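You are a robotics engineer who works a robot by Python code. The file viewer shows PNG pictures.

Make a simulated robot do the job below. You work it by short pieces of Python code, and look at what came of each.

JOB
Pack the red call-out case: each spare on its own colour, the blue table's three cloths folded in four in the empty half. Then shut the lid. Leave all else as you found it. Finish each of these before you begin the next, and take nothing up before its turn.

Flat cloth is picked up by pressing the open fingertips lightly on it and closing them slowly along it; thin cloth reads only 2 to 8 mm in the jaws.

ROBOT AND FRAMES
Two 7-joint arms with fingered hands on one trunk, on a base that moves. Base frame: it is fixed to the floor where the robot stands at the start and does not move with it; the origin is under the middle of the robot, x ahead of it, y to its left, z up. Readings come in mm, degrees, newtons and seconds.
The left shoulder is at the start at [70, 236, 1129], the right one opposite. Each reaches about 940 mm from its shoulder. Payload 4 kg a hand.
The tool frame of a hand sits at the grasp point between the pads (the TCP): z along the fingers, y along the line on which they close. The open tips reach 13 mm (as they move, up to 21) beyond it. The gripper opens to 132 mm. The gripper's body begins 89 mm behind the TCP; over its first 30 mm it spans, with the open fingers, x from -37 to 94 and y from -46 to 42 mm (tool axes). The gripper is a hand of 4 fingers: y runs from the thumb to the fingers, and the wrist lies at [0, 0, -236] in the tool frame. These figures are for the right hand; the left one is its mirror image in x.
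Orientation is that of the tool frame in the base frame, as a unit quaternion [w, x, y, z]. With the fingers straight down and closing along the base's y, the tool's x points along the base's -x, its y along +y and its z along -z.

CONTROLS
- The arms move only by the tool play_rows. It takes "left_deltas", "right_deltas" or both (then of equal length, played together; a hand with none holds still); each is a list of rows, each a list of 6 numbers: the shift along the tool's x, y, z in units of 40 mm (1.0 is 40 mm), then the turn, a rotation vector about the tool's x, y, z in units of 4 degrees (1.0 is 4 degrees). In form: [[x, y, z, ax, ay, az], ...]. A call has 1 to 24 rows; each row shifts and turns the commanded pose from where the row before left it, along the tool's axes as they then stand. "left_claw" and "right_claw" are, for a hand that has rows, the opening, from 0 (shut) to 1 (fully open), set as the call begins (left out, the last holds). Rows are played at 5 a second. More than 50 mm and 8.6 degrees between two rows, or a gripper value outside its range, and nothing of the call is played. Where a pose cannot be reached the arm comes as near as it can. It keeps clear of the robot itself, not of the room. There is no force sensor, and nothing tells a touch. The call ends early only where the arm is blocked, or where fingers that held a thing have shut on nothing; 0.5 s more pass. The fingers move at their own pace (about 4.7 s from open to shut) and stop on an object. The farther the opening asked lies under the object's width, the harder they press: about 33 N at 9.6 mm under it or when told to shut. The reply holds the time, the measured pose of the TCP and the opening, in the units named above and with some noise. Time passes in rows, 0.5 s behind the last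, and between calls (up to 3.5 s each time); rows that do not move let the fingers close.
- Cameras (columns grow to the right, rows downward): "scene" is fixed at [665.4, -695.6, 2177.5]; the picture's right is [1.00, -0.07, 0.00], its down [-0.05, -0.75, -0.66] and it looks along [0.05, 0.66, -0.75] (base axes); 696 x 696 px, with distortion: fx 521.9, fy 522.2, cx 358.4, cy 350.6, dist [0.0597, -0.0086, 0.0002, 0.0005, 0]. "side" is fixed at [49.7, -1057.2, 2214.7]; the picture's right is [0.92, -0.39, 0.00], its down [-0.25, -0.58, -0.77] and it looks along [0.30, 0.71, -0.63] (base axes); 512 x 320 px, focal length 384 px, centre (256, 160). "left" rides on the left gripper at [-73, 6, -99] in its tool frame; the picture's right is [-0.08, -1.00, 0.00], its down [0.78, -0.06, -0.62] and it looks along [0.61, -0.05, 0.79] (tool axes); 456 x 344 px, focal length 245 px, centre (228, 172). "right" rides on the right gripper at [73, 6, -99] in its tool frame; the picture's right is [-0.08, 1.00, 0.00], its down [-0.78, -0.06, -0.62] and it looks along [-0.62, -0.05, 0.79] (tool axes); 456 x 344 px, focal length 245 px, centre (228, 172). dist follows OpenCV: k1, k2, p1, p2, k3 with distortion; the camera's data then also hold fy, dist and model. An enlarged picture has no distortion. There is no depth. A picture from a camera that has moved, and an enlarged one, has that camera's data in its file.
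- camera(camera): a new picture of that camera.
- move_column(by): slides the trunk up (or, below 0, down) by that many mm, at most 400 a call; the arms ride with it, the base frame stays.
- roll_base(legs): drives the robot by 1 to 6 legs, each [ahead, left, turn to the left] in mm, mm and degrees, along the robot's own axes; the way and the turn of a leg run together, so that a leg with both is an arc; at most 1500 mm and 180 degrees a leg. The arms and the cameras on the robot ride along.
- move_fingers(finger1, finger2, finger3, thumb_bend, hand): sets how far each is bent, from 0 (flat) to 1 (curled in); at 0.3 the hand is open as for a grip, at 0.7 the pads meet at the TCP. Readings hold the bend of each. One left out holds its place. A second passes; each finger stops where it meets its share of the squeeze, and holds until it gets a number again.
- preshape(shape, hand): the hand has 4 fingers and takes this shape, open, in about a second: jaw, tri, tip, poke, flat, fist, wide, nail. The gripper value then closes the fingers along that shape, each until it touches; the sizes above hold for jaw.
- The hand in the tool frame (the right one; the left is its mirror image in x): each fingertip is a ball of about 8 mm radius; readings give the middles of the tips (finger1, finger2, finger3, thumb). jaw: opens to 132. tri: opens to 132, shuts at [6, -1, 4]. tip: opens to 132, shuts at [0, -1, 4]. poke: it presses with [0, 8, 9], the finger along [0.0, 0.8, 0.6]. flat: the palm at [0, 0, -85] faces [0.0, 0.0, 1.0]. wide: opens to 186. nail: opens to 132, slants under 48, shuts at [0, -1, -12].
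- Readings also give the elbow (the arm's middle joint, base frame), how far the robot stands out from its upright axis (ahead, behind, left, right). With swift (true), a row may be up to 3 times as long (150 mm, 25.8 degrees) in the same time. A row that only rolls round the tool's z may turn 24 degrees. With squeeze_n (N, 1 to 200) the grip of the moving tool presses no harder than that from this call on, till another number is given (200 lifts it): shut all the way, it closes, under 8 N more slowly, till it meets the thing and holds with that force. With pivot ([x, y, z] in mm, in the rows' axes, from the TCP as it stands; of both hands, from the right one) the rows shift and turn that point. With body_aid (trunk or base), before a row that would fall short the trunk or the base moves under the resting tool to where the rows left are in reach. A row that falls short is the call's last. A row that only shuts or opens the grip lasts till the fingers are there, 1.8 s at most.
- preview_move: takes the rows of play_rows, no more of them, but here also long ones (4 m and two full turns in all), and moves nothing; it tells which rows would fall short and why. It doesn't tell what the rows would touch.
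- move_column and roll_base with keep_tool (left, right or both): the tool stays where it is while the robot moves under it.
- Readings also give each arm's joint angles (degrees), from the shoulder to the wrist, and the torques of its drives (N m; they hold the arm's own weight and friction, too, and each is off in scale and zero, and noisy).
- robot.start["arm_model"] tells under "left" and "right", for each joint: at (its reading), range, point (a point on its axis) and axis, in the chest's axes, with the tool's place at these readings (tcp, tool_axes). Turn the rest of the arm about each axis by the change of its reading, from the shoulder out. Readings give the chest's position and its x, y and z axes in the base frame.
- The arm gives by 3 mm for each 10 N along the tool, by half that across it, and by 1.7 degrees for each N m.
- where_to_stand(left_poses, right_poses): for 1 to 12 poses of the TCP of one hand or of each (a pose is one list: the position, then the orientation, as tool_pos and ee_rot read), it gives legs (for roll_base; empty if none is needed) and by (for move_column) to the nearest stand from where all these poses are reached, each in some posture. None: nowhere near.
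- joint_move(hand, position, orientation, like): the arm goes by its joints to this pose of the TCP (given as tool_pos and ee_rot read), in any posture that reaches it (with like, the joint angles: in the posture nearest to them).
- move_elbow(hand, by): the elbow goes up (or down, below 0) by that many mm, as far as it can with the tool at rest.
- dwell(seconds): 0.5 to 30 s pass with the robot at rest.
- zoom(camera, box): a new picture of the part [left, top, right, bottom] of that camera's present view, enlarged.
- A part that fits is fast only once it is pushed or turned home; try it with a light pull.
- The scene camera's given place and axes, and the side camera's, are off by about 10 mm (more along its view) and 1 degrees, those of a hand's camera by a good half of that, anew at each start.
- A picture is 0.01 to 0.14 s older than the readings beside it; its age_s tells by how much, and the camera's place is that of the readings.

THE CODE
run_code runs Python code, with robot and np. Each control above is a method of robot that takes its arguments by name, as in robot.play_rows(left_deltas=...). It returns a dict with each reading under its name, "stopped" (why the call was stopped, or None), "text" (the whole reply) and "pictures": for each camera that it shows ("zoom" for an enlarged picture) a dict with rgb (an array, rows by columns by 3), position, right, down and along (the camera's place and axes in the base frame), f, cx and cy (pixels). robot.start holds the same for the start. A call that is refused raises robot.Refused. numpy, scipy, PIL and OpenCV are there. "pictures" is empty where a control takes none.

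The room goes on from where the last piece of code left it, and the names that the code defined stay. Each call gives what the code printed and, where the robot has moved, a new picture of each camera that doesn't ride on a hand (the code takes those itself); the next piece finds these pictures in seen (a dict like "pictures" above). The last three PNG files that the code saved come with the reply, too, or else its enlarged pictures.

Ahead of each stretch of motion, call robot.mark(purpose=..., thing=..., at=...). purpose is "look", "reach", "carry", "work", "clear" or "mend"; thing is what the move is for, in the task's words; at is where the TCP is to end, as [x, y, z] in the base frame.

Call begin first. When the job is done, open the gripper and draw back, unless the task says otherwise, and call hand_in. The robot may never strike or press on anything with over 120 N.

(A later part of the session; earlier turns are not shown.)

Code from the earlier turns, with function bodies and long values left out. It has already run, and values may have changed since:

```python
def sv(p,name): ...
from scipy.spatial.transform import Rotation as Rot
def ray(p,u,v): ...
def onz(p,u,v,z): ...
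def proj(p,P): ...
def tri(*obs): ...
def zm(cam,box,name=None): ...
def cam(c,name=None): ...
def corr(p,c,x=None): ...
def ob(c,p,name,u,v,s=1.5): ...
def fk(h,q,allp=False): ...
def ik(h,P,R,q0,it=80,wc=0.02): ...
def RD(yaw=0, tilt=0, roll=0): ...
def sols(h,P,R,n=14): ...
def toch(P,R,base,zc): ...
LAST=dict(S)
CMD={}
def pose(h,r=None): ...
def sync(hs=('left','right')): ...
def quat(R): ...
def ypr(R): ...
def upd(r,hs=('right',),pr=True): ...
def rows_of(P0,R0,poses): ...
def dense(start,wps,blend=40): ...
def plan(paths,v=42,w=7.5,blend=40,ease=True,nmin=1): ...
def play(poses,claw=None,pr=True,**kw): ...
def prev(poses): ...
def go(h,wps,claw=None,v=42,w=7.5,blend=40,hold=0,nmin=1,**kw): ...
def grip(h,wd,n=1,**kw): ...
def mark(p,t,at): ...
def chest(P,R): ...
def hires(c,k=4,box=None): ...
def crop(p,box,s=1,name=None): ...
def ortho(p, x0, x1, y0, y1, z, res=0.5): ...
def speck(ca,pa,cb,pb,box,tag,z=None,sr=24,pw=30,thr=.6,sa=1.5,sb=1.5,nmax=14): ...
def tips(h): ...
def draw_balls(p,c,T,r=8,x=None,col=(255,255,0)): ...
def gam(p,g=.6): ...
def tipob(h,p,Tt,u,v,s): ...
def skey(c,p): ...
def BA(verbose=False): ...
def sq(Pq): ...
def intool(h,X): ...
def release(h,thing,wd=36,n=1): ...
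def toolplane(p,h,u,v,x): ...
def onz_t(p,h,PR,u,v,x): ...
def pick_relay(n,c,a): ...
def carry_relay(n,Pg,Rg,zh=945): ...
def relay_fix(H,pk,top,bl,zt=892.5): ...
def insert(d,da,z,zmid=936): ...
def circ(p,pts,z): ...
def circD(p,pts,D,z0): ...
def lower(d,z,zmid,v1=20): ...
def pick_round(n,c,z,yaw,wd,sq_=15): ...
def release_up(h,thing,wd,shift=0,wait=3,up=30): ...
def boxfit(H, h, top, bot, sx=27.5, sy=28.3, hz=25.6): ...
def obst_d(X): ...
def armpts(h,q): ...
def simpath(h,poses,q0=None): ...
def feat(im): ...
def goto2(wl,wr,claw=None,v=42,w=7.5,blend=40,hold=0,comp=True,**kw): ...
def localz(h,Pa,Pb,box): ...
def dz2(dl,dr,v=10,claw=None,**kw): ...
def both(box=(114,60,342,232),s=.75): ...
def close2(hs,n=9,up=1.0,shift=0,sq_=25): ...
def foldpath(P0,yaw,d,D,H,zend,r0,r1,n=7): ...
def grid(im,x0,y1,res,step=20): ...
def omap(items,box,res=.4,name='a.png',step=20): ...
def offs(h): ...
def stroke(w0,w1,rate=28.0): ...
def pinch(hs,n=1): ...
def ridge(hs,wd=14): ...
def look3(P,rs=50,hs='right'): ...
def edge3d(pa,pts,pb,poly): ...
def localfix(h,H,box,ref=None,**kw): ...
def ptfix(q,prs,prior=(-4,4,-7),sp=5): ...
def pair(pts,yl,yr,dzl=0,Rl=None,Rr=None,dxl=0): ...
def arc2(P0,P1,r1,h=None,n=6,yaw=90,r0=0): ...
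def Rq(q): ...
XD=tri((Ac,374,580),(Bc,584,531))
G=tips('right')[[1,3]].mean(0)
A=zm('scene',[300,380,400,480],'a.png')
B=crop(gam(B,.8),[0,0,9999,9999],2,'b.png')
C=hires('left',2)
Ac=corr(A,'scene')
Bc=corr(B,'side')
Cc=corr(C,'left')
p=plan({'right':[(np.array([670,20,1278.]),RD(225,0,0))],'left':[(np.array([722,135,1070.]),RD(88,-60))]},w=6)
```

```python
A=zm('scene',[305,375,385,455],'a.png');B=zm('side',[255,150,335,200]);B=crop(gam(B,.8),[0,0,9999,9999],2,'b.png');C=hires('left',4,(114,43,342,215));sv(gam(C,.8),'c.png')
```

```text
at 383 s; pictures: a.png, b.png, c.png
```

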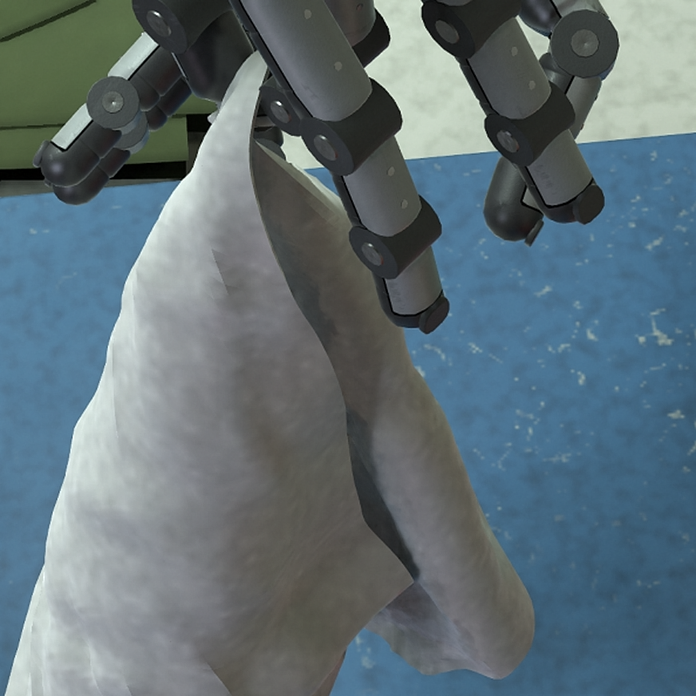

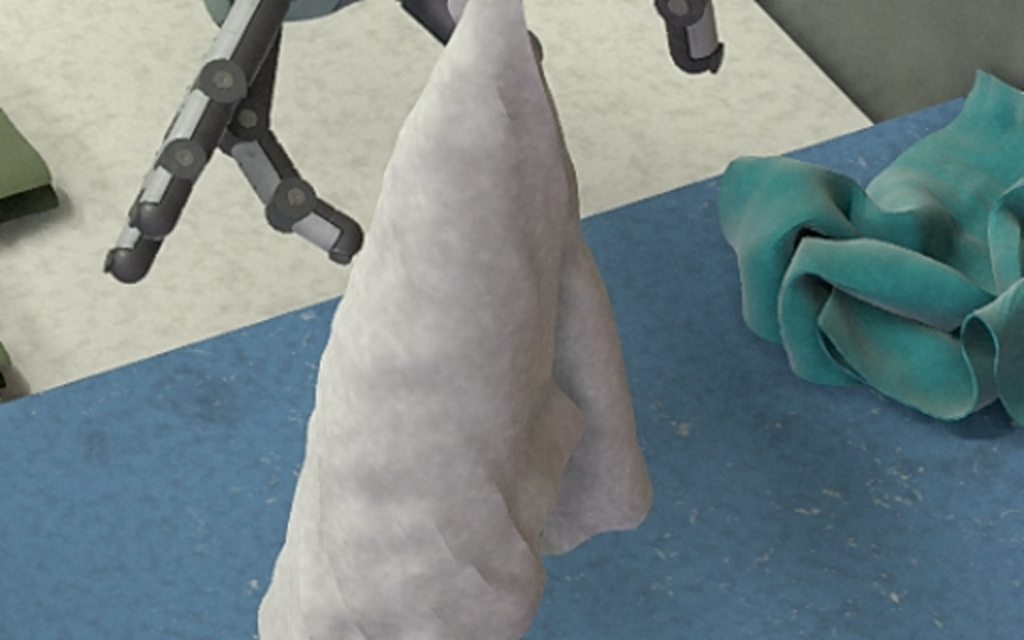

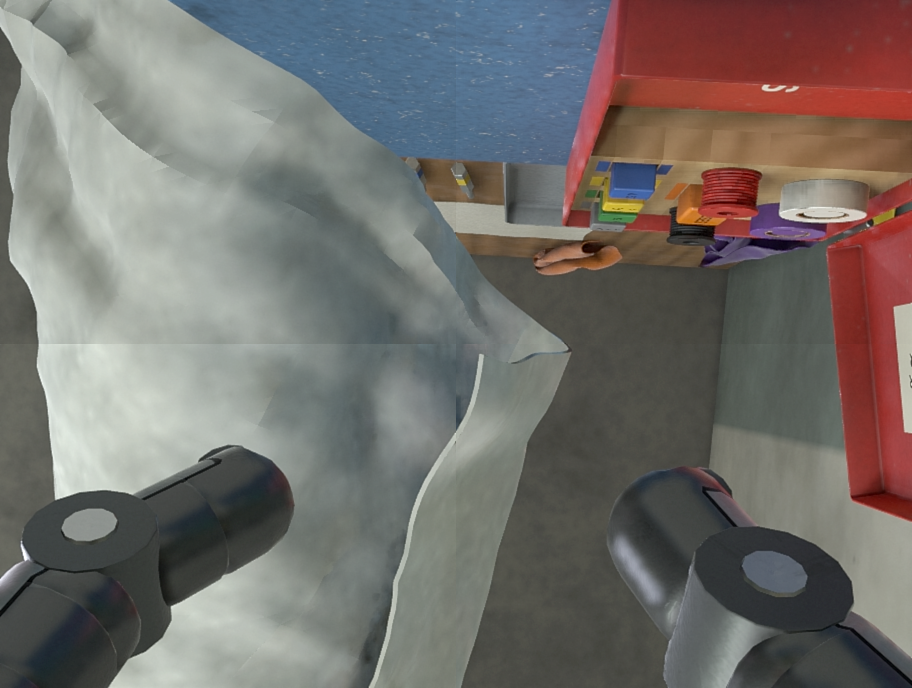

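```python
Ac=corr(A,'scene');Bc=corr(B,'side');Cc=corr(C,'left')
o,dd=ray(Cc,482,355)
for y in (80,70,60,50): print(o+dd*(y-o[1])/dd[1])
print('pleat',tri((Ac,535,630),(Bc,652,492),(Cc,569,350)))
print('tips',tips('left'),proj(Ac,tips('left')),proj(Bc,tips('left')))
```

```text
[ 725.    80.  1043.8]
[ 725.    70.  1043.5]
[ 725.1   60.  1043.2]
[ 725.1   50.  1042.9]
pleat (array([ 745. ,   -2.7, 1036.4]), [1.4, 3.9, 4.5])
tips [[ 619.6  159.6 1056.5]
 [ 691.8  130.6 1067.1]
 [ 619.   137.3 1095.6]
 [ 754.1  130.8 1067.6]] [[ 86.1 169.9]
 [325.5 209.7]
 [ 77.5 149.4]
 [530.7 194.8]] [[138.4 252.4]
 [354.8 226.7]
 [165.1 206.6]
 [507.8 181.4]]
at 383 s; pictures: none, as the robot has not moved
```

```python
R=RD(92,-60);T=np.array([727,52,1061.5]);C0=Cc
go('left',[(np.array([722,90,1064.]),R),(T,R)],claw=34,v=16,blend=15)
A=zm('scene',[305,375,385,455],'a.png');C=hires('left',4,(114,86,342,258));sv(gam(C,.8),'c.png');B=hires('right',2);sv(B,'b.png')
```

```text
left [ 726.3   50.7 1061.6] ypr [ 91.5 -60.2  -0. ] w 33.9 q [81, 42, -115, 97, -9, 23, -28] t 385.0
at 386 s; pictures: scene, side, a.png, c.png, b.png
```

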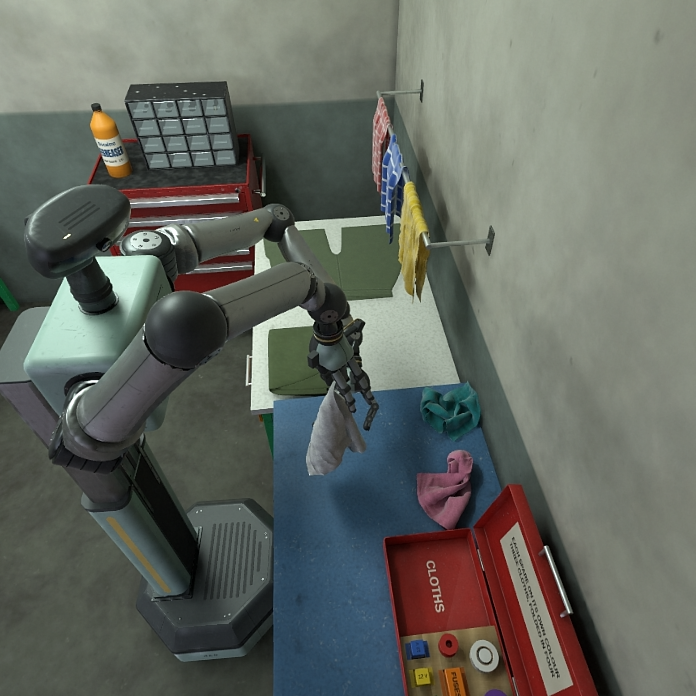

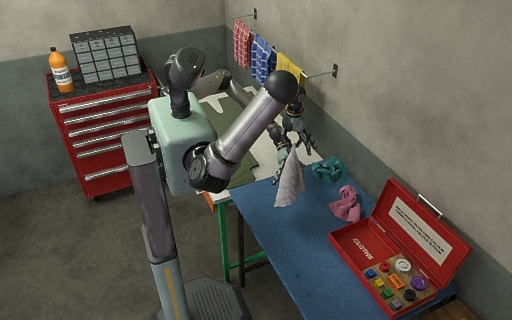

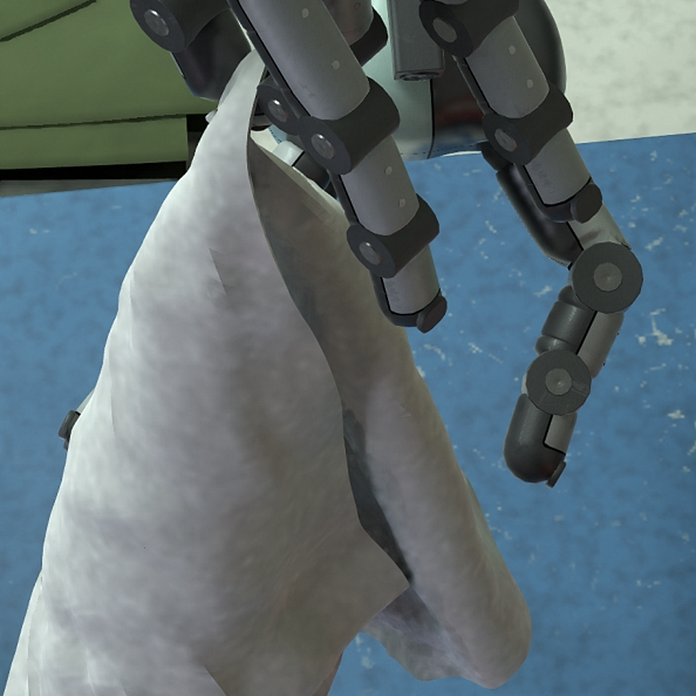

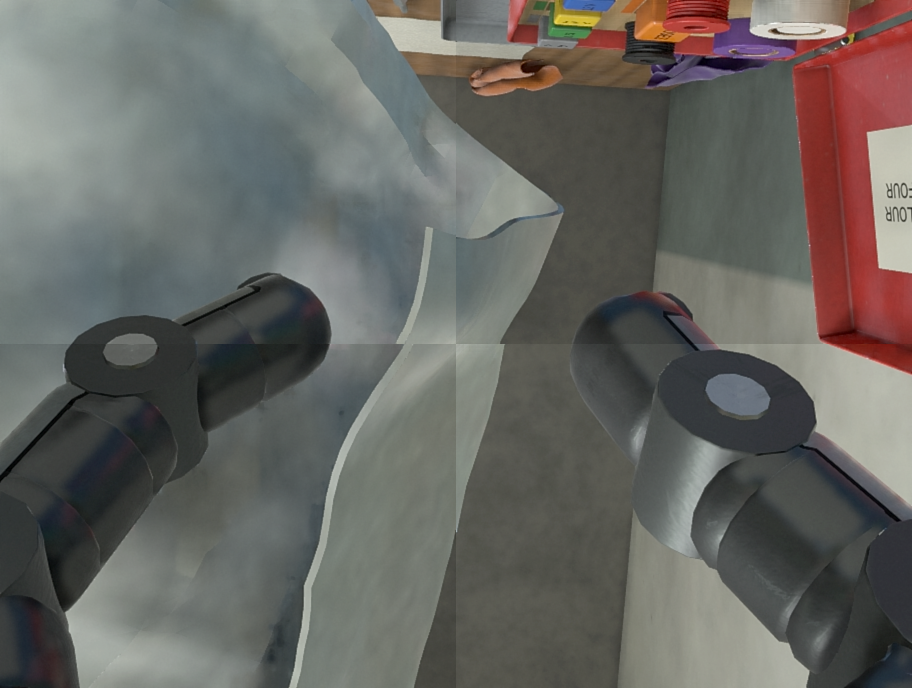

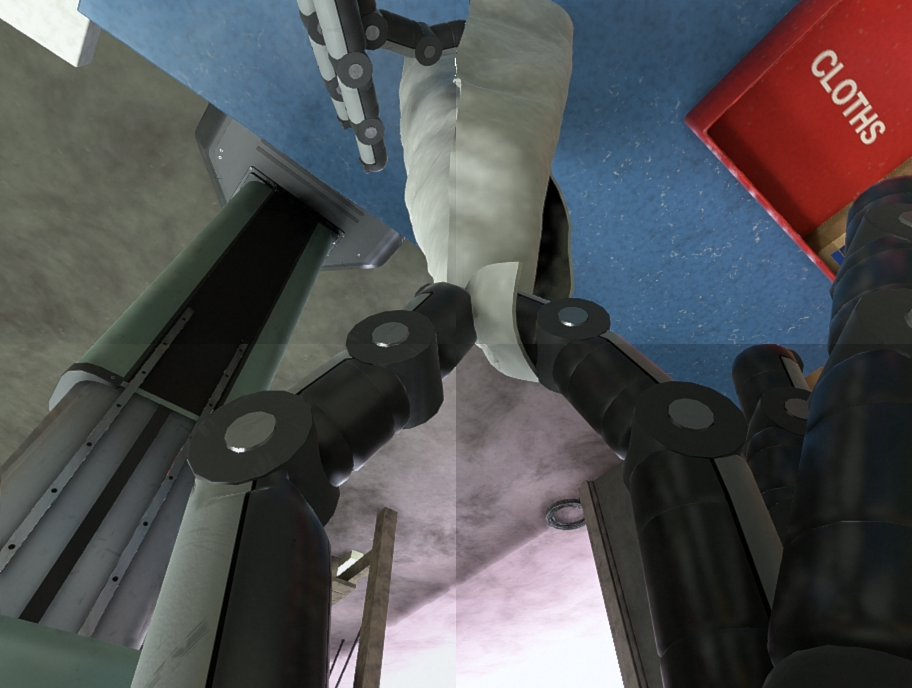

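```python
C1=corr(C,'left');Ac=corr(A,'scene')
print('corner',tri((C0,482,355),(C1,429,228)),'wave',tri((C0,396,580),(C1,307,590)),'pleat',tri((C0,569,350),(C1,562,209)))
o,dd=ray(C1,429,228)
for y in (80,65,50,35,20): 
    X=o+dd*(y-o[1])/dd[1];print(X,proj(C0,X),proj(Ac,X-[5,0,5]))
print(tips('left'),proj(Ac,tips('left')-[5,0,5]))
R3=zm('right',[190,0,310,90]);R3=crop(R3,[0,0,9999,9999],2,'b.png');print(proj(corr(R3,'right'),tips('left')-[5,0,5]))
```

```text
corner (array([ 723.9,   44.8, 1043.2]), [1.3, 1.3]) wave (array([ 709. ,   56.2, 1093.1]), [0.4, 0.4]) pleat (array([ 748.2,    3.1, 1039.2]), [0.5, 0.5])
[ 721.9   80.  1042.8] [466.1 348.7] [421.1 398.2]
[ 722.2   65.  1043.2] [468.3 353.1] [425.9 439.3]
[ 722.6   50.  1043.5] [470.2 356.9] [430.8 481. ]
[ 722.9   35.  1043.8] [471.9 360.2] [435.7 523.3]
[ 723.3   20.  1044.2] [473.4 363.1] [440.7 566.3]
[[ 623.7   69.3 1047.7]
 [ 700.6   45.8 1058.9]
 [ 624.3   46.2 1087.2]
 [ 753.6   48.1 1059.1]] [[ 93.  440.8]
 [356.3 468.6]
 [ 88.3 430.2]
 [536.4 449.5]]
[[ -89.5  422.4]
 [ 320.7  123.9]
 [  -4.5  588.4]
 [ 569.5 -247.7]]
at 386 s; pictures: b.png
```

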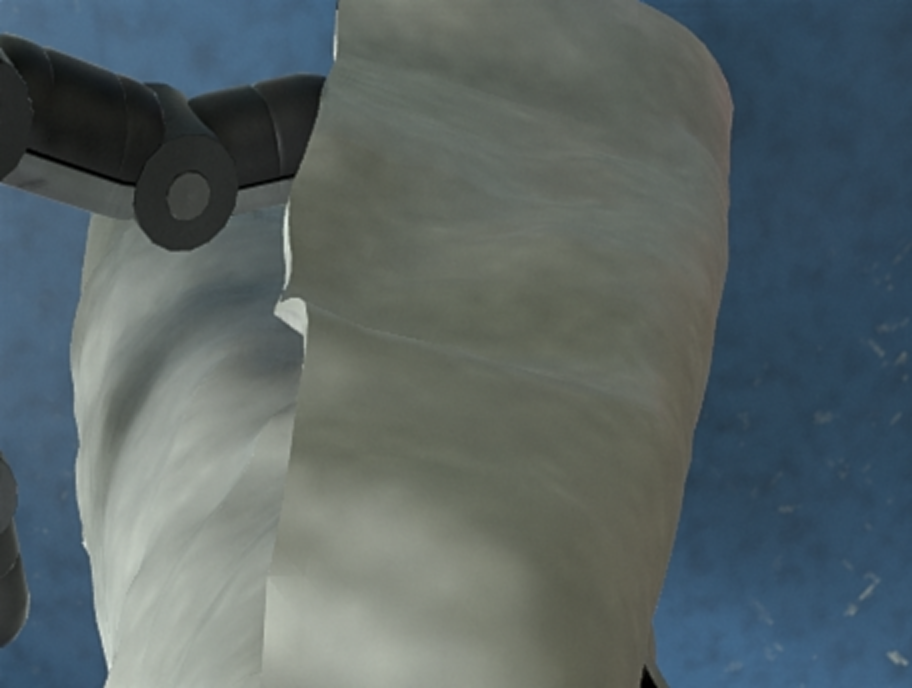

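```python
R3c=corr(R3,'right');R3c['position']=R3c['position']+np.array([5,0,5.])
edge3d(R3c,[(337,5),(333,55),(322,100),(300,165),(287,220),(285,290)],C1,[(429,228),(425,275),(410,325),(370,400),(335,475),(325,540),(307,590),(303,650),(295,688)])
```

```text
(337, 5) [ 713.5   54.1 1072.5] [0.0, 0.0]
(333, 55) [ 709.9   51.8 1089.3] [0.0, 0.0]
(322, 100) [ 706.9   51.  1109.4] [0.2, 0.2]
(300, 165) [ 703.3   48.3 1111.9] [3.4, 3.4]
(287, 220) [ 700.5   45.5 1113.7] [6.0, 6.0]
(285, 290) [ 697.5   40.6 1117. ] [8.6, 8.6]
at 386 s; pictures: none, as the robot has not moved
```

```python
T=np.array([726,43.5,1060.]);P0=CMD['left'][0]
play({'left':[((P0+T)/2,R),(T,R),(T,R),(T,R),(T,R),(T,R),(T,R),(T,R)]},{'left':0},squeeze_n=12);print(LAST['left_fingertips'])
C=hires('left',4,(114,86,342,258));sv(gam(C,.8),'c.png');R3=zm('right',[190,0,310,90]);R3=crop(R3,[0,0,9999,9999],2,'b.png')
```

```text
left [ 725.3   42.9 1060.1] ypr [ 91.5 -60.2  -0. ] w 0.0 q [81, 41, -115, 97, -8, 22, -28] t 388.2
[[-23.1, 100.9, -10.5], [-0.2, 6.4, 7.3], [22.6, 100.4, -9.9], [-0.7, -9.5, 4.5]]
at 389 s; pictures: scene, side, c.png, b.png
```

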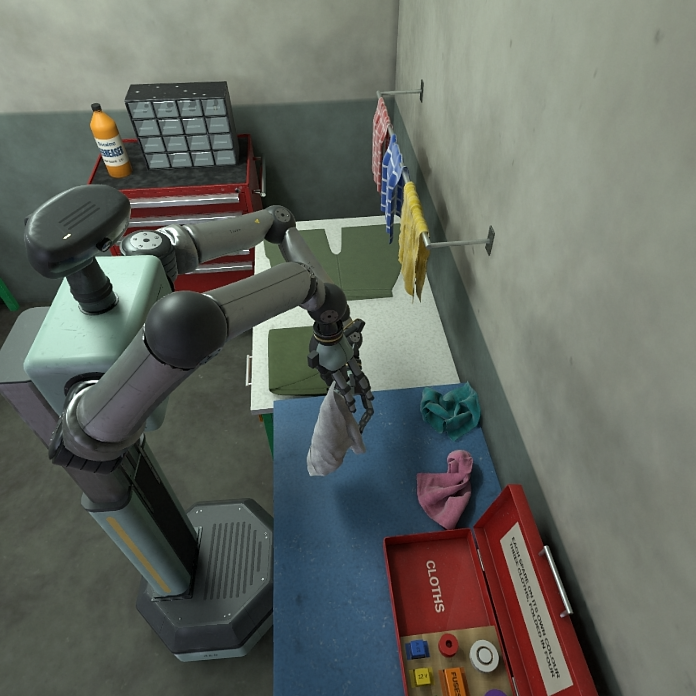

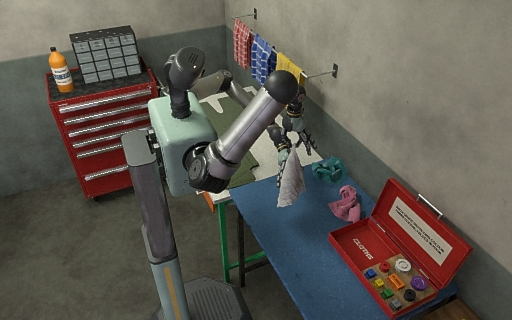

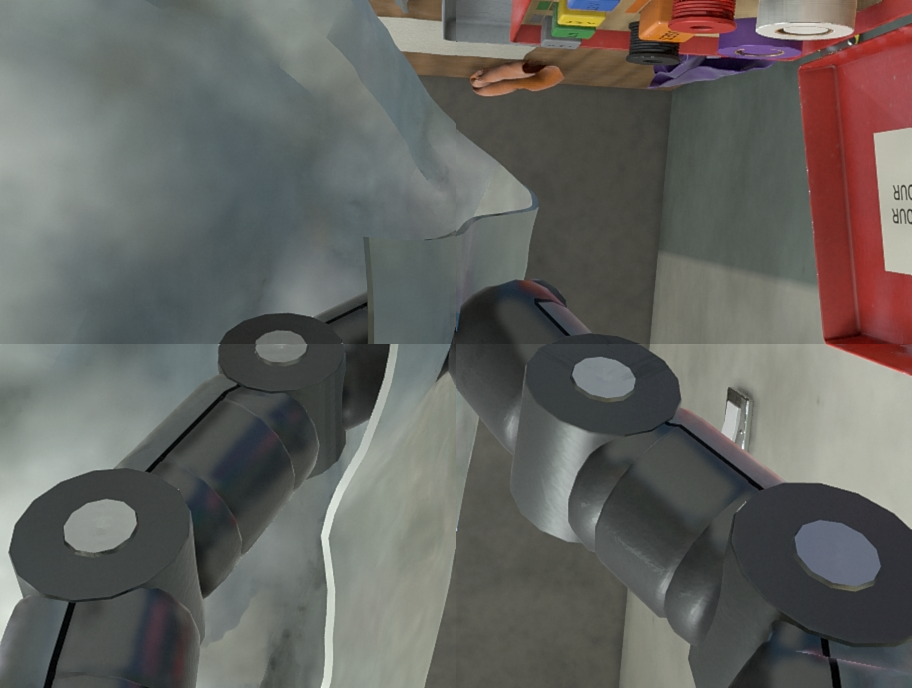

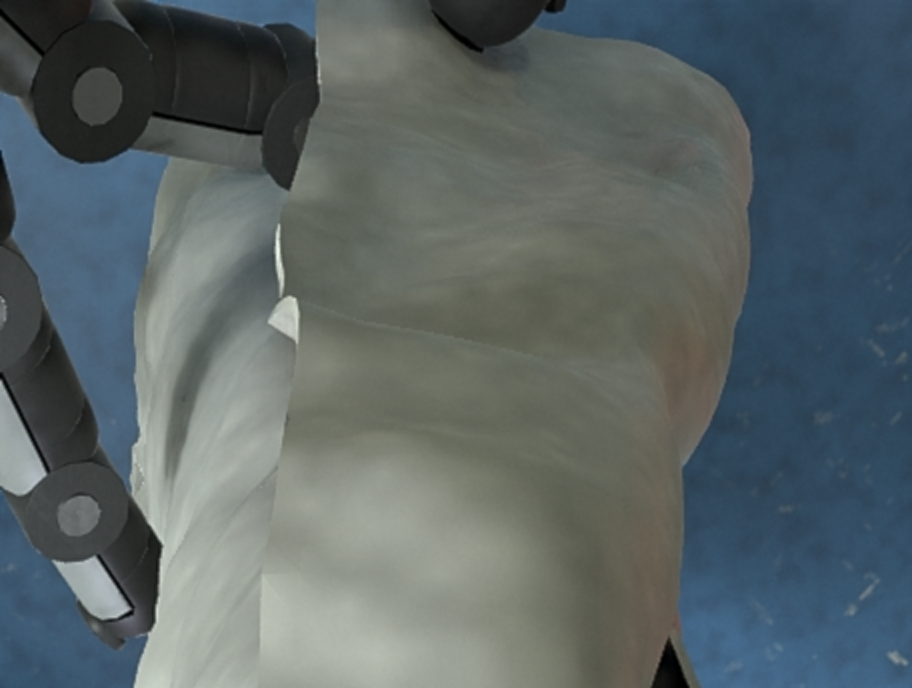

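```python
from scipy.spatial.transform import Slerp
def sl(Ra,Rb,t): return Slerp([0,1],Rot.from_matrix([Ra,Rb]))(t).as_matrix()
def spread(hh,ho,P1,az1,D1,Rh1,Ro1,n=8,bow=0):
    # hh: upper (anchor) hand, ho: lower hand
    H0=CMD[hh][0];d0=CMD[ho][0]-H0;D0=np.linalg.norm(d0);el0=np.arcsin(d0[2]/D0);az0=np.arctan2(d0[1],d0[0]);az1=np.radians(az1);az0=az1+(az0-az1+np.pi)%(2*np.pi)-np.pi
    W={hh:[],ho:[]}
    for t in np.linspace(0,1,n+1)[1:]:
        H=H0+(np.array(P1,float)-H0)*t;el=el0*(1-t);az=az0+(az1-az0)*t;D=D0+(D1-D0)*t*t
        W[hh].append((H,sl(CMD[hh][1],Rh1,t)));W[ho].append((H+D*np.array([np.cos(el)*np.cos(az),np.cos(el)*np.sin(az),np.sin(el)]),sl(CMD[ho][1],Ro1,t)))
    return W
RL=RD(0,10,0);RR=RD(180,-45,0)
W=spread('right','left',(572,200,1175),0,245,RR,RL)
p=plan(W,v=22,w=7,blend=10);print(len(p['left']),prev(p)[:250])
full={'left':W['left']+[(np.array([817,y,z],float),RL) for y,z in [(0,1000),(160,885)]],'right':W['right']+[(np.array([572,y,z],float),RR) for y,z in [(0,1000),(160,885)]]}
pf=plan(full,v=22,w=7,blend=10);print(prev(pf)[:300])
for h in pf:
    o=simpath(h,pf[h]);print(h,[np.round(x[0]).astype(int).tolist() for x in o[::8]],min(x[2] for x in o))
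```

```text
17 right hand would fall short: row 14, 15, 16, 17 (row 14: the arm would meet the robot's body; short by 7.0 mm and 2.0 degrees; no clear posture reaches the last pose from here; it does with the base -71.0 mm ahead and 71.0 to the left and the trunk m
right hand would fall short: row 9, 10, 11, 12, 13, 14, 15, 16, 17, 18, 19, 20, 21, 22, 23, 24 (row 9: the arm would meet the robot's body; short by 7.0 mm and 2.0 degrees; another posture of the arm reaches the last pose; with body_aid the robot looks for a place from which the rows are in reach)
l
left [[80, 41, -112, 95, -14, 24, -31], [97, 27, -113, 74, -55, 33, -86], [113, 22, -118, 89, -68, 12, -113], [96, 3, -115, 72, -65, 4, -109], [82, 4, -112, 63, -61, -6, -119]] 16.462713060194133
right [[140, 11, -124, 109, -52, 38, -128], [129, 1, -106, 124, -65, 1, -80], [123, -23, -105, 117, -84, -13, -30], [104, -23, -131, 129, -84, -35, -9], [80, -23, -143, 107, -84, -47, -19]] 0.0
at 390 s; pictures: scene, side
```

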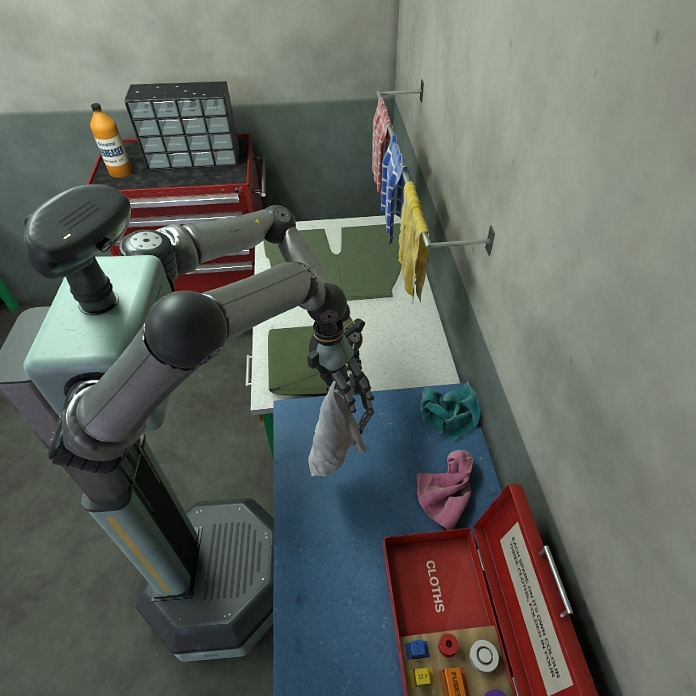

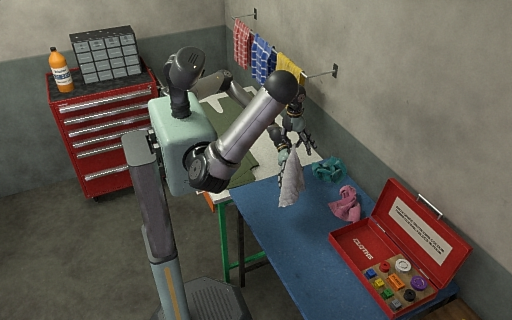

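```python
def laypaths(S,az,sg,RR,RL,D=245,off=4):
    u=np.array([np.cos(np.radians(az)),np.sin(np.radians(az)),0]);n=sg*np.array([u[1],-u[0],0])  # n: direction of the final leg
    S=np.array([S[0],S[1],0.])
    prof=[(110,1160),(85,1122),(50,1090),(-15,1040),(-90,1000)]
    Wl=[(S+u*D/2+n*s+[off,0,z+3],RL) for s,z in prof];Wr=[(S-u*D/2+n*s+[0,0,z],RR) for s,z in prof]
    fin=(S+u*D/2+n*35+[off,0,890],RL),(S-u*D/2+n*35+[0,0,885],RR)
    return Wl,Wr,fin,u,n
for az,S0,sg,tl in [(55,(700,90),1,-40),(55,(700,90),-1,-40),(65,(690,80),1,-45),(45,(690,80),1,-35)]:
    RL=RD(az,0,0);RR=RD(az+180,tl,0)
    Wl,Wr,fin,u,n=laypaths(S0,az,sg,RR,RL)
    W=spread('right','left',Wr[0][0]+[0,0,15],az,245,RR,RL)
    full={'left':W['left']+Wl[1:]+[fin[0]],'right':W['right']+Wr[1:]+[fin[1]]}
    pf=plan(full,v=22,w=7,blend=10);print(az,sg,prev(pf)[:200].split('\n')[0])
    for h in pf:
        o=simpath(h,pf[h]);print(h,[np.round(x[0]).astype(int).tolist() for x in o[len(o)//3::len(o)//3]],round(min(x[2] for x in o),1))
```

```text
55 1 right hand would fall short: row 15, 16, 17, 18, 19, 20, 21, 22, 23, 24 (row 15: joint 3, 7 at its end (1 is at the shoulder); short by 11.0 mm and 1.0 degrees; another posture of the arm reaches the 
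left [[108, 1, -125, 54, -71, 37, -70], [97, 27, -116, 92, -67, 5, -60], [76, 12, -110, 57, -64, 1, -77]] 12.8
right [[105, 60, -110, 125, -42, -3, -172], [101, 38, -146, 133, 0, -35, -172], [86, 31, -147, 108, 18, -21, -172]] 0.0
55 -1 right hand would fall short: row 7, 8, 9, 10, 11, 12, 16, 17, 18, 19, 20, 21, 22, 23, 24 (row 7: joint 4 at its end (1 is at the shoulder); short by 12.0 mm and 3.0 degrees; another posture of the arm
left [[112, 40, -112, 110, -73, 16, -53], [95, 15, -117, 72, -67, 12, -66], [75, 24, -108, 75, -63, -7, -73]] 8.9
right [[106, 37, -103, 144, -56, -28, -126], [104, 43, -147, 125, -1, -21, -172], [83, 26, -147, 113, 22, -31, -172]] 0.0
65 1 right hand would fall short: row 9, 10, 11, 12, 13, 14, 15, 16, 17, 18, 19, 20, 21, 22, 23, 24 (row 9: joint 3, 7 at its end (1 is at the shoulder); short by 24.0 mm and 5.0 degrees; another posture o
left [[109, 8, -121, 63, -72, 31, -58], [97, 29, -116, 99, -67, 3, -45], [77, 17, -110, 66, -63, -3, -63]] 12.0
right [[119, 57, -133, 119, -23, 9, -172], [103, 46, -147, 130, 8, -16, -172], [87, 33, -147, 101, 24, -4, -172]] 0.0
45 1 right hand would fall short: row 23, 24 (row 23: joint 3, 7 at its end (1 is at the shoulder); short by 23.0 mm and 1.0 degrees; another posture of the arm reaches the last pose; with body_aid the rob
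left [[109, -3, -127, 52, -69, 39, -76], [97, 23, -116, 88, -67, 7, -69], [76, 8, -111, 53, -64, 2, -86]] 14.0
right [[107, 60, -108, 134, -52, -11, -155], [71, 45, -105, 137, -41, -49, -161], [84, 30, -147, 114, 9, -36, -172]] 0.0
at 390 s; pictures: scene, side
```

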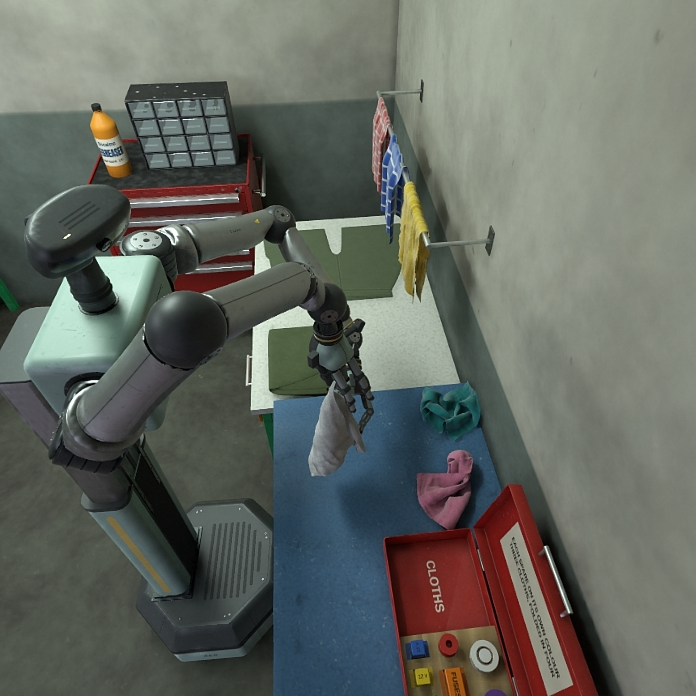

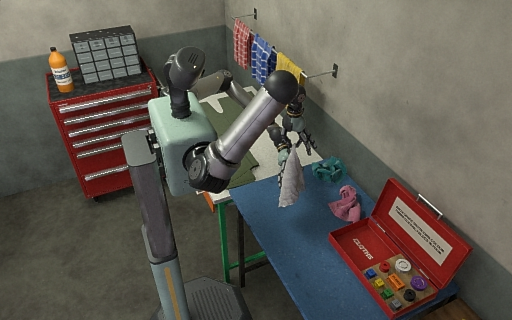

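```python
res=[]
for az in (25,35,45):
  for S0 in ((700,80),(705,50)):
    for tw in (-15,-30):
      for tl in (-25,-40):
        sg=1;RL=RD(az,5,0);RR=RD(az+180+tw,tl,0)
        Wl,Wr,fin,u,n=laypaths(S0,az,sg,RR,RL)
        W=spread('right','left',Wr[0][0]+[0,0,15],az,245,RR,RL)
        full={'left':W['left']+Wl[1:]+[fin[0]],'right':W['right']+Wr[1:]+[fin[1]]}
        pf=plan(full,v=40,w=12,blend=10)
        m=[round(min(x[2] for x in simpath(h,pf[h])),1) for h in pf]
        print(az,S0,tw,tl,m,prev(pf)[:90].split('\n')[0])
```

```text
25 (700, 80) -15 -25 [np.float64(10.7), np.float64(3.4)] every row is in reach
25 (700, 80) -15 -40 [np.float64(10.7), np.float64(0.0)] right hand would fall short: row 7, 8, 9, 10, 11, 15 (row 7: joint 4 at its end (1 is at t
25 (700, 80) -30 -25 [np.float64(10.7), np.float64(4.8)] every row is in reach
25 (700, 80) -30 -40 [np.float64(10.7), np.float64(0.0)] right hand would fall short: row 8, 9, 13, 14, 15, 16, 17, 18 (row 8: joint 4 at its end (
25 (705, 50) -15 -25 [np.float64(3.6), np.float64(2.7)] every row is in reach
25 (705, 50) -15 -40 [np.float64(3.6), np.float64(0.0)] right hand would fall short: row 7, 8, 9, 10, 11, 12, 15 (row 7: joint 4, 5 at its end (1 
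25 (705, 50) -30 -25 [np.float64(3.6), np.float64(3.9)] every row is in reach
25 (705, 50) -30 -40 [np.float64(3.6), np.float64(0.0)] right hand would fall short: row 7, 8, 9, 10, 14, 15, 16, 17 (row 7: joint 4, 5 at its end
35 (700, 80) -15 -25 [np.float64(14.5), np.float64(7.3)] every row is in reach
35 (700, 80) -15 -40 [np.float64(14.5), np.float64(0.0)] right hand would fall short: row 8 (row 8: joint 4, 5 at its end (1 is at the shoulder); s
35 (700, 80) -30 -25 [np.float64(14.5), np.float64(7.7)] every row is in reach
35 (700, 80) -30 -40 [np.float64(14.5), np.float64(0.0)] right hand would fall short: row 13, 14, 15 (row 13: the arm would meet the robot's body; 
35 (705, 50) -15 -25 [np.float64(7.6), np.float64(7.2)] every row is in reach
35 (705, 50) -15 -40 [np.float64(7.6), np.float64(0.0)] every row is in reach
35 (705, 50) -30 -25 [np.float64(7.6), np.float64(7.1)] every row is in reach
35 (705, 50) -30 -40 [np.float64(7.6), np.float64(0.0)] right hand would fall short: row 8, 14 (row 8: joint 4, 5 at its end (1 is at the shoulder
45 (700, 80) -15 -25 [np.float64(15.4), np.float64(10.8)] every row is in reach
45 (700, 80) -15 -40 [np.float64(15.4), np.float64(0.0)] every row is in reach
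45 (700, 80) -30 -25 [np.float64(15.4), np.float64(10.9)] every row is in reach
45 (700, 80) -30 -40 [np.float64(15.4), np.float64(0.0)] right hand would fall short: row 14 (row 14: the arm would meet the robot's body; short by
45 (705, 50) -15 -25 [np.float64(10.8), np.float64(9.8)] every row is in reach
45 (705, 50) -15 -40 [np.float64(10.8), np.float64(0.0)] right hand would fall short: row 18, 19 (row 18: joint 3, 7 at its end (1 is at the should
45 (705, 50) -30 -25 [np.float64(10.8), np.float64(9.8)] every row is in reach
45 (705, 50) -30 -40 [np.float64(10.8), np.float64(0.0)] every row is in reach
at 390 s; pictures: scene, side
```

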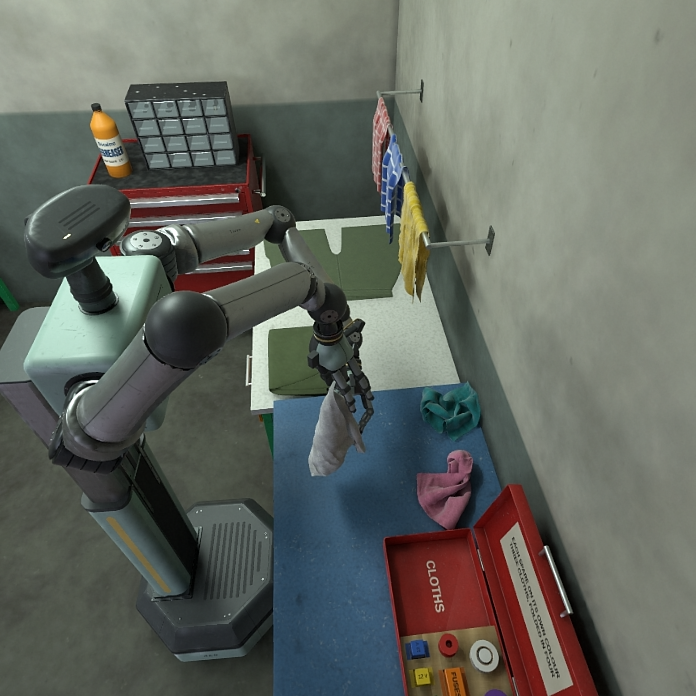

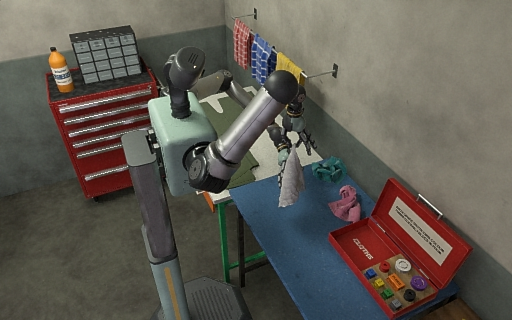

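```python
az=45;RL=RD(az,5,0);RR=RD(az+165,-30,0)
Wl,Wr,fin,u,n=laypaths((690,80),az,1,RR,RL,D=238)
W=spread('right','left',Wr[0][0]+[0,0,15],az,240,RR,RL)
p=plan(W,v=22,w=7,blend=10);print(prev(p)[:25])
mark('work','white cloth: spread it between both hands',W['left'][-1][0])
if prev(p).startswith('every'):
    play(p);print(LAST['left_fingertips'],LAST['right_fingertips'])
```

```text
every row is in reach
lef
right [ 684.   -83.7 1175.6] ypr [-150.1  -30.     0. ] w 0.0 q [123, 47, -124, 136, -50, -15, -128] t 392.9
left [ 852.4   82.5 1176.3] ypr [44.6  5.1 -0.3] w 0.0 q [113, -5, -129, 59, -67, 36, -71] t 392.9
  off by left [-0.9 -5.3  1.3]
[[-22.9, 76.9, 3.4], [-0.2, 6.4, 7.3], [22.4, 77.4, 4.0], [-0.3, -7.7, 4.0]] [[22.9, 88.6, -0.5], [-0.8, 6.3, 5.6], [-23.2, 78.4, 2.9], [0.2, -7.1, 4.4]]
at 393 s; pictures: scene, side
```

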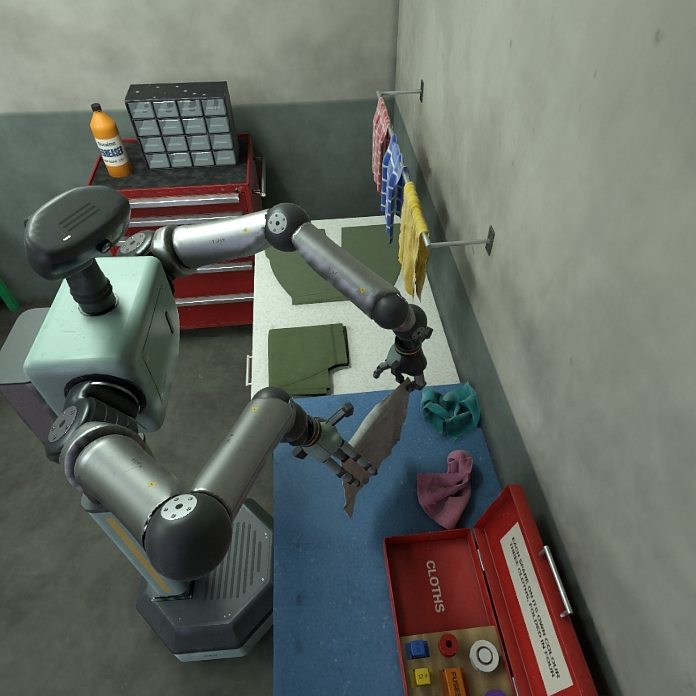

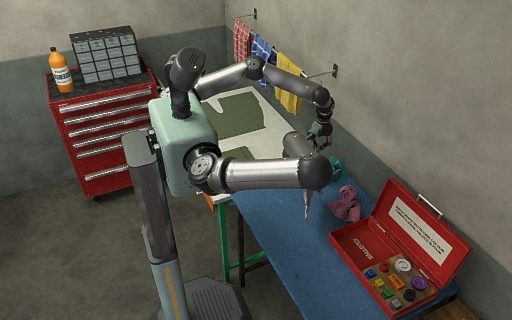

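```python
HL=hires('left',2);HR=hires('right',2);sv(HL,'a.png');sv(HR,'b.png');B=zm('scene',[310,380,450,520],'c.png')
```

```text
at 395 s; pictures: a.png, b.png, c.png
```

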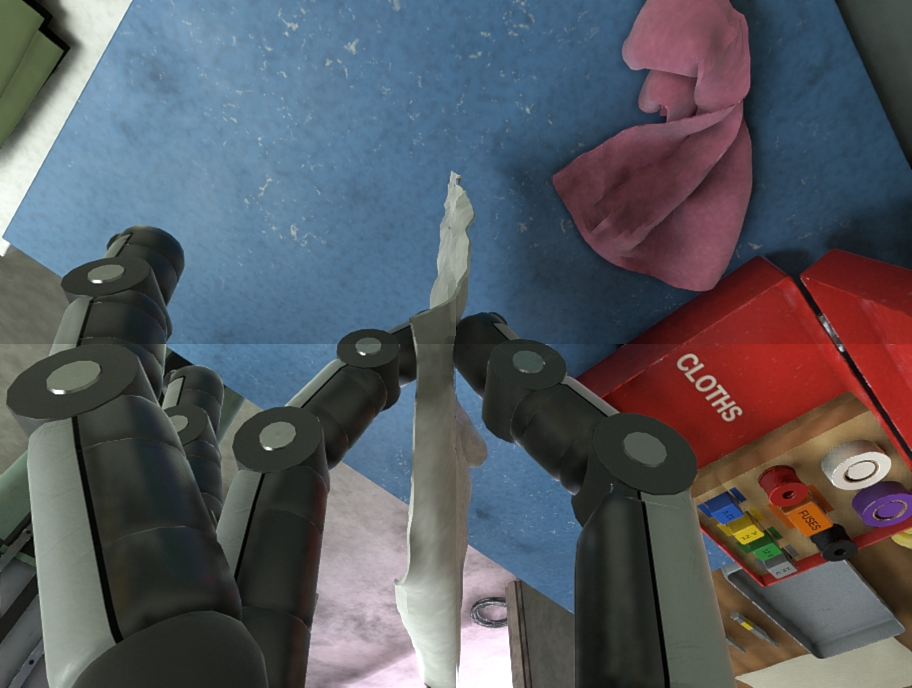

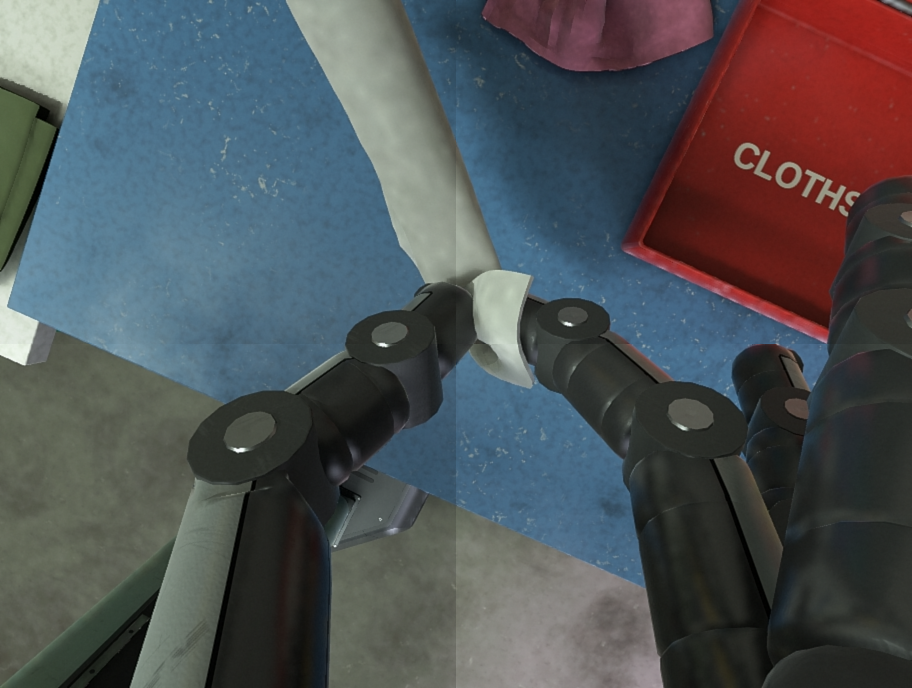

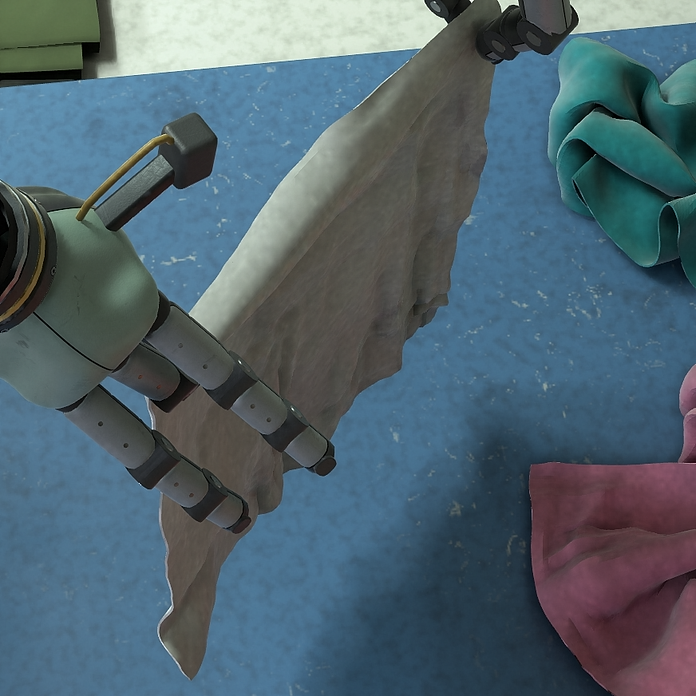

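```python
for S0,tl in [((710,60),-25),((715,50),-20),((705,60),-15),((720,40),-25)]:
    RL=RD(45,5,0);RR=RD(45+165,tl,0)
    Wl,Wr,fin,u,n=laypaths(S0,45,-1,RR,RL,D=236)
    pf=plan({'left':Wl+[fin[0]],'right':Wr+[fin[1]]},v=40,w=12,blend=10)
    print(S0,tl,[round(min(x[2] for x in simpath(h,pf[h])),1) for h in pf],prev(pf)[:120].split('\n')[0],Wl[-1][0],Wr[0][0])
```

```text
(710, 60) -25 [np.float64(13.6), np.float64(0.0)] every row is in reach [ 861.1   79.8 1003. ] [ 548.8   54.3 1160. ]
(715, 50) -20 [np.float64(13.9), np.float64(2.2)] every row is in reach [ 866.1   69.8 1003. ] [ 553.8   44.3 1160. ]
(705, 60) -15 [np.float64(13.6), np.float64(4.4)] every row is in reach [ 856.1   79.8 1003. ] [ 543.8   54.3 1160. ]
(720, 40) -25 [np.float64(9.0), np.float64(0.0)] every row is in reach [ 871.1   59.8 1003. ] [ 558.8   34.3 1160. ]
at 396 s; pictures: scene, side
```

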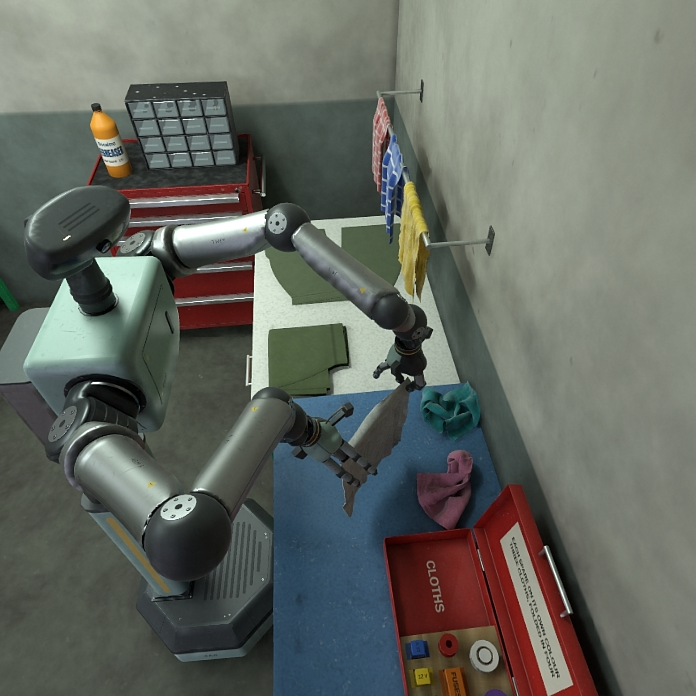

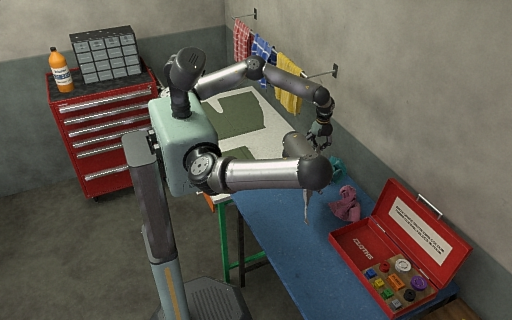

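```python
RL=RD(45,5,0);RR=RD(210,-15,0)
Wl,Wr,fin,u,n=laypaths((705,60),45,-1,RR,RL,D=235)
mark('work','white cloth: lay the lower half on the table',Wr[-1][0])
play(plan({'left':Wl[:1],'right':Wr[:1]},v=20,w=6))
r=robot.dwell(seconds=1.0);upd(r,(),False)
play(plan({'left':Wl[1:],'right':Wr[1:]},v=16,w=6,blend=20));print(LAST['left_fingertips'],LAST['right_fingertips'])
A=zm('scene',[275,380,425,530],'a.png')
HL=hires('left',2);HR=hires('right',2);sv(HL,'b.png');sv(HR,'c.png')
```

```text
left [ 714.2  219.6 1163. ] ypr [44.4  5.3 -0.2] w 0.0 q [121, 28, -123, 110, -67, 15, -57] t 398.4
right [ 545.6   55.5 1160.8] ypr [-149.9  -15.4   -0.3] w 0.0 q [123, 10, -110, 138, -59, -3, -84] t 398.4
left [ 855.5   74.4 1003.4] ypr [44.6  5.  -0.4] w 0.0 q [91, -9, -129, 44, -63, 23, -76] t 403.5
right [ 686.4  -88.2 1001.4] ypr [-149.9  -15.5   -0.2] w 0.0 q [98, 36, -124, 116, -49, -18, -137] t 403.5
  off by left [-0.2 -5.   0.4]
  off by right [ 0.8 -1.5  1.4]
[[-22.9, 76.9, 3.4], [-0.2, 6.4, 7.3], [22.4, 77.4, 4.0], [-0.3, -7.7, 4.0]] [[22.9, 88.6, -0.5], [-0.8, 6.3, 5.6], [-23.2, 78.4, 2.9], [0.2, -7.1, 4.4]]
at 404 s; pictures: scene, side, a.png, b.png, c.png
```

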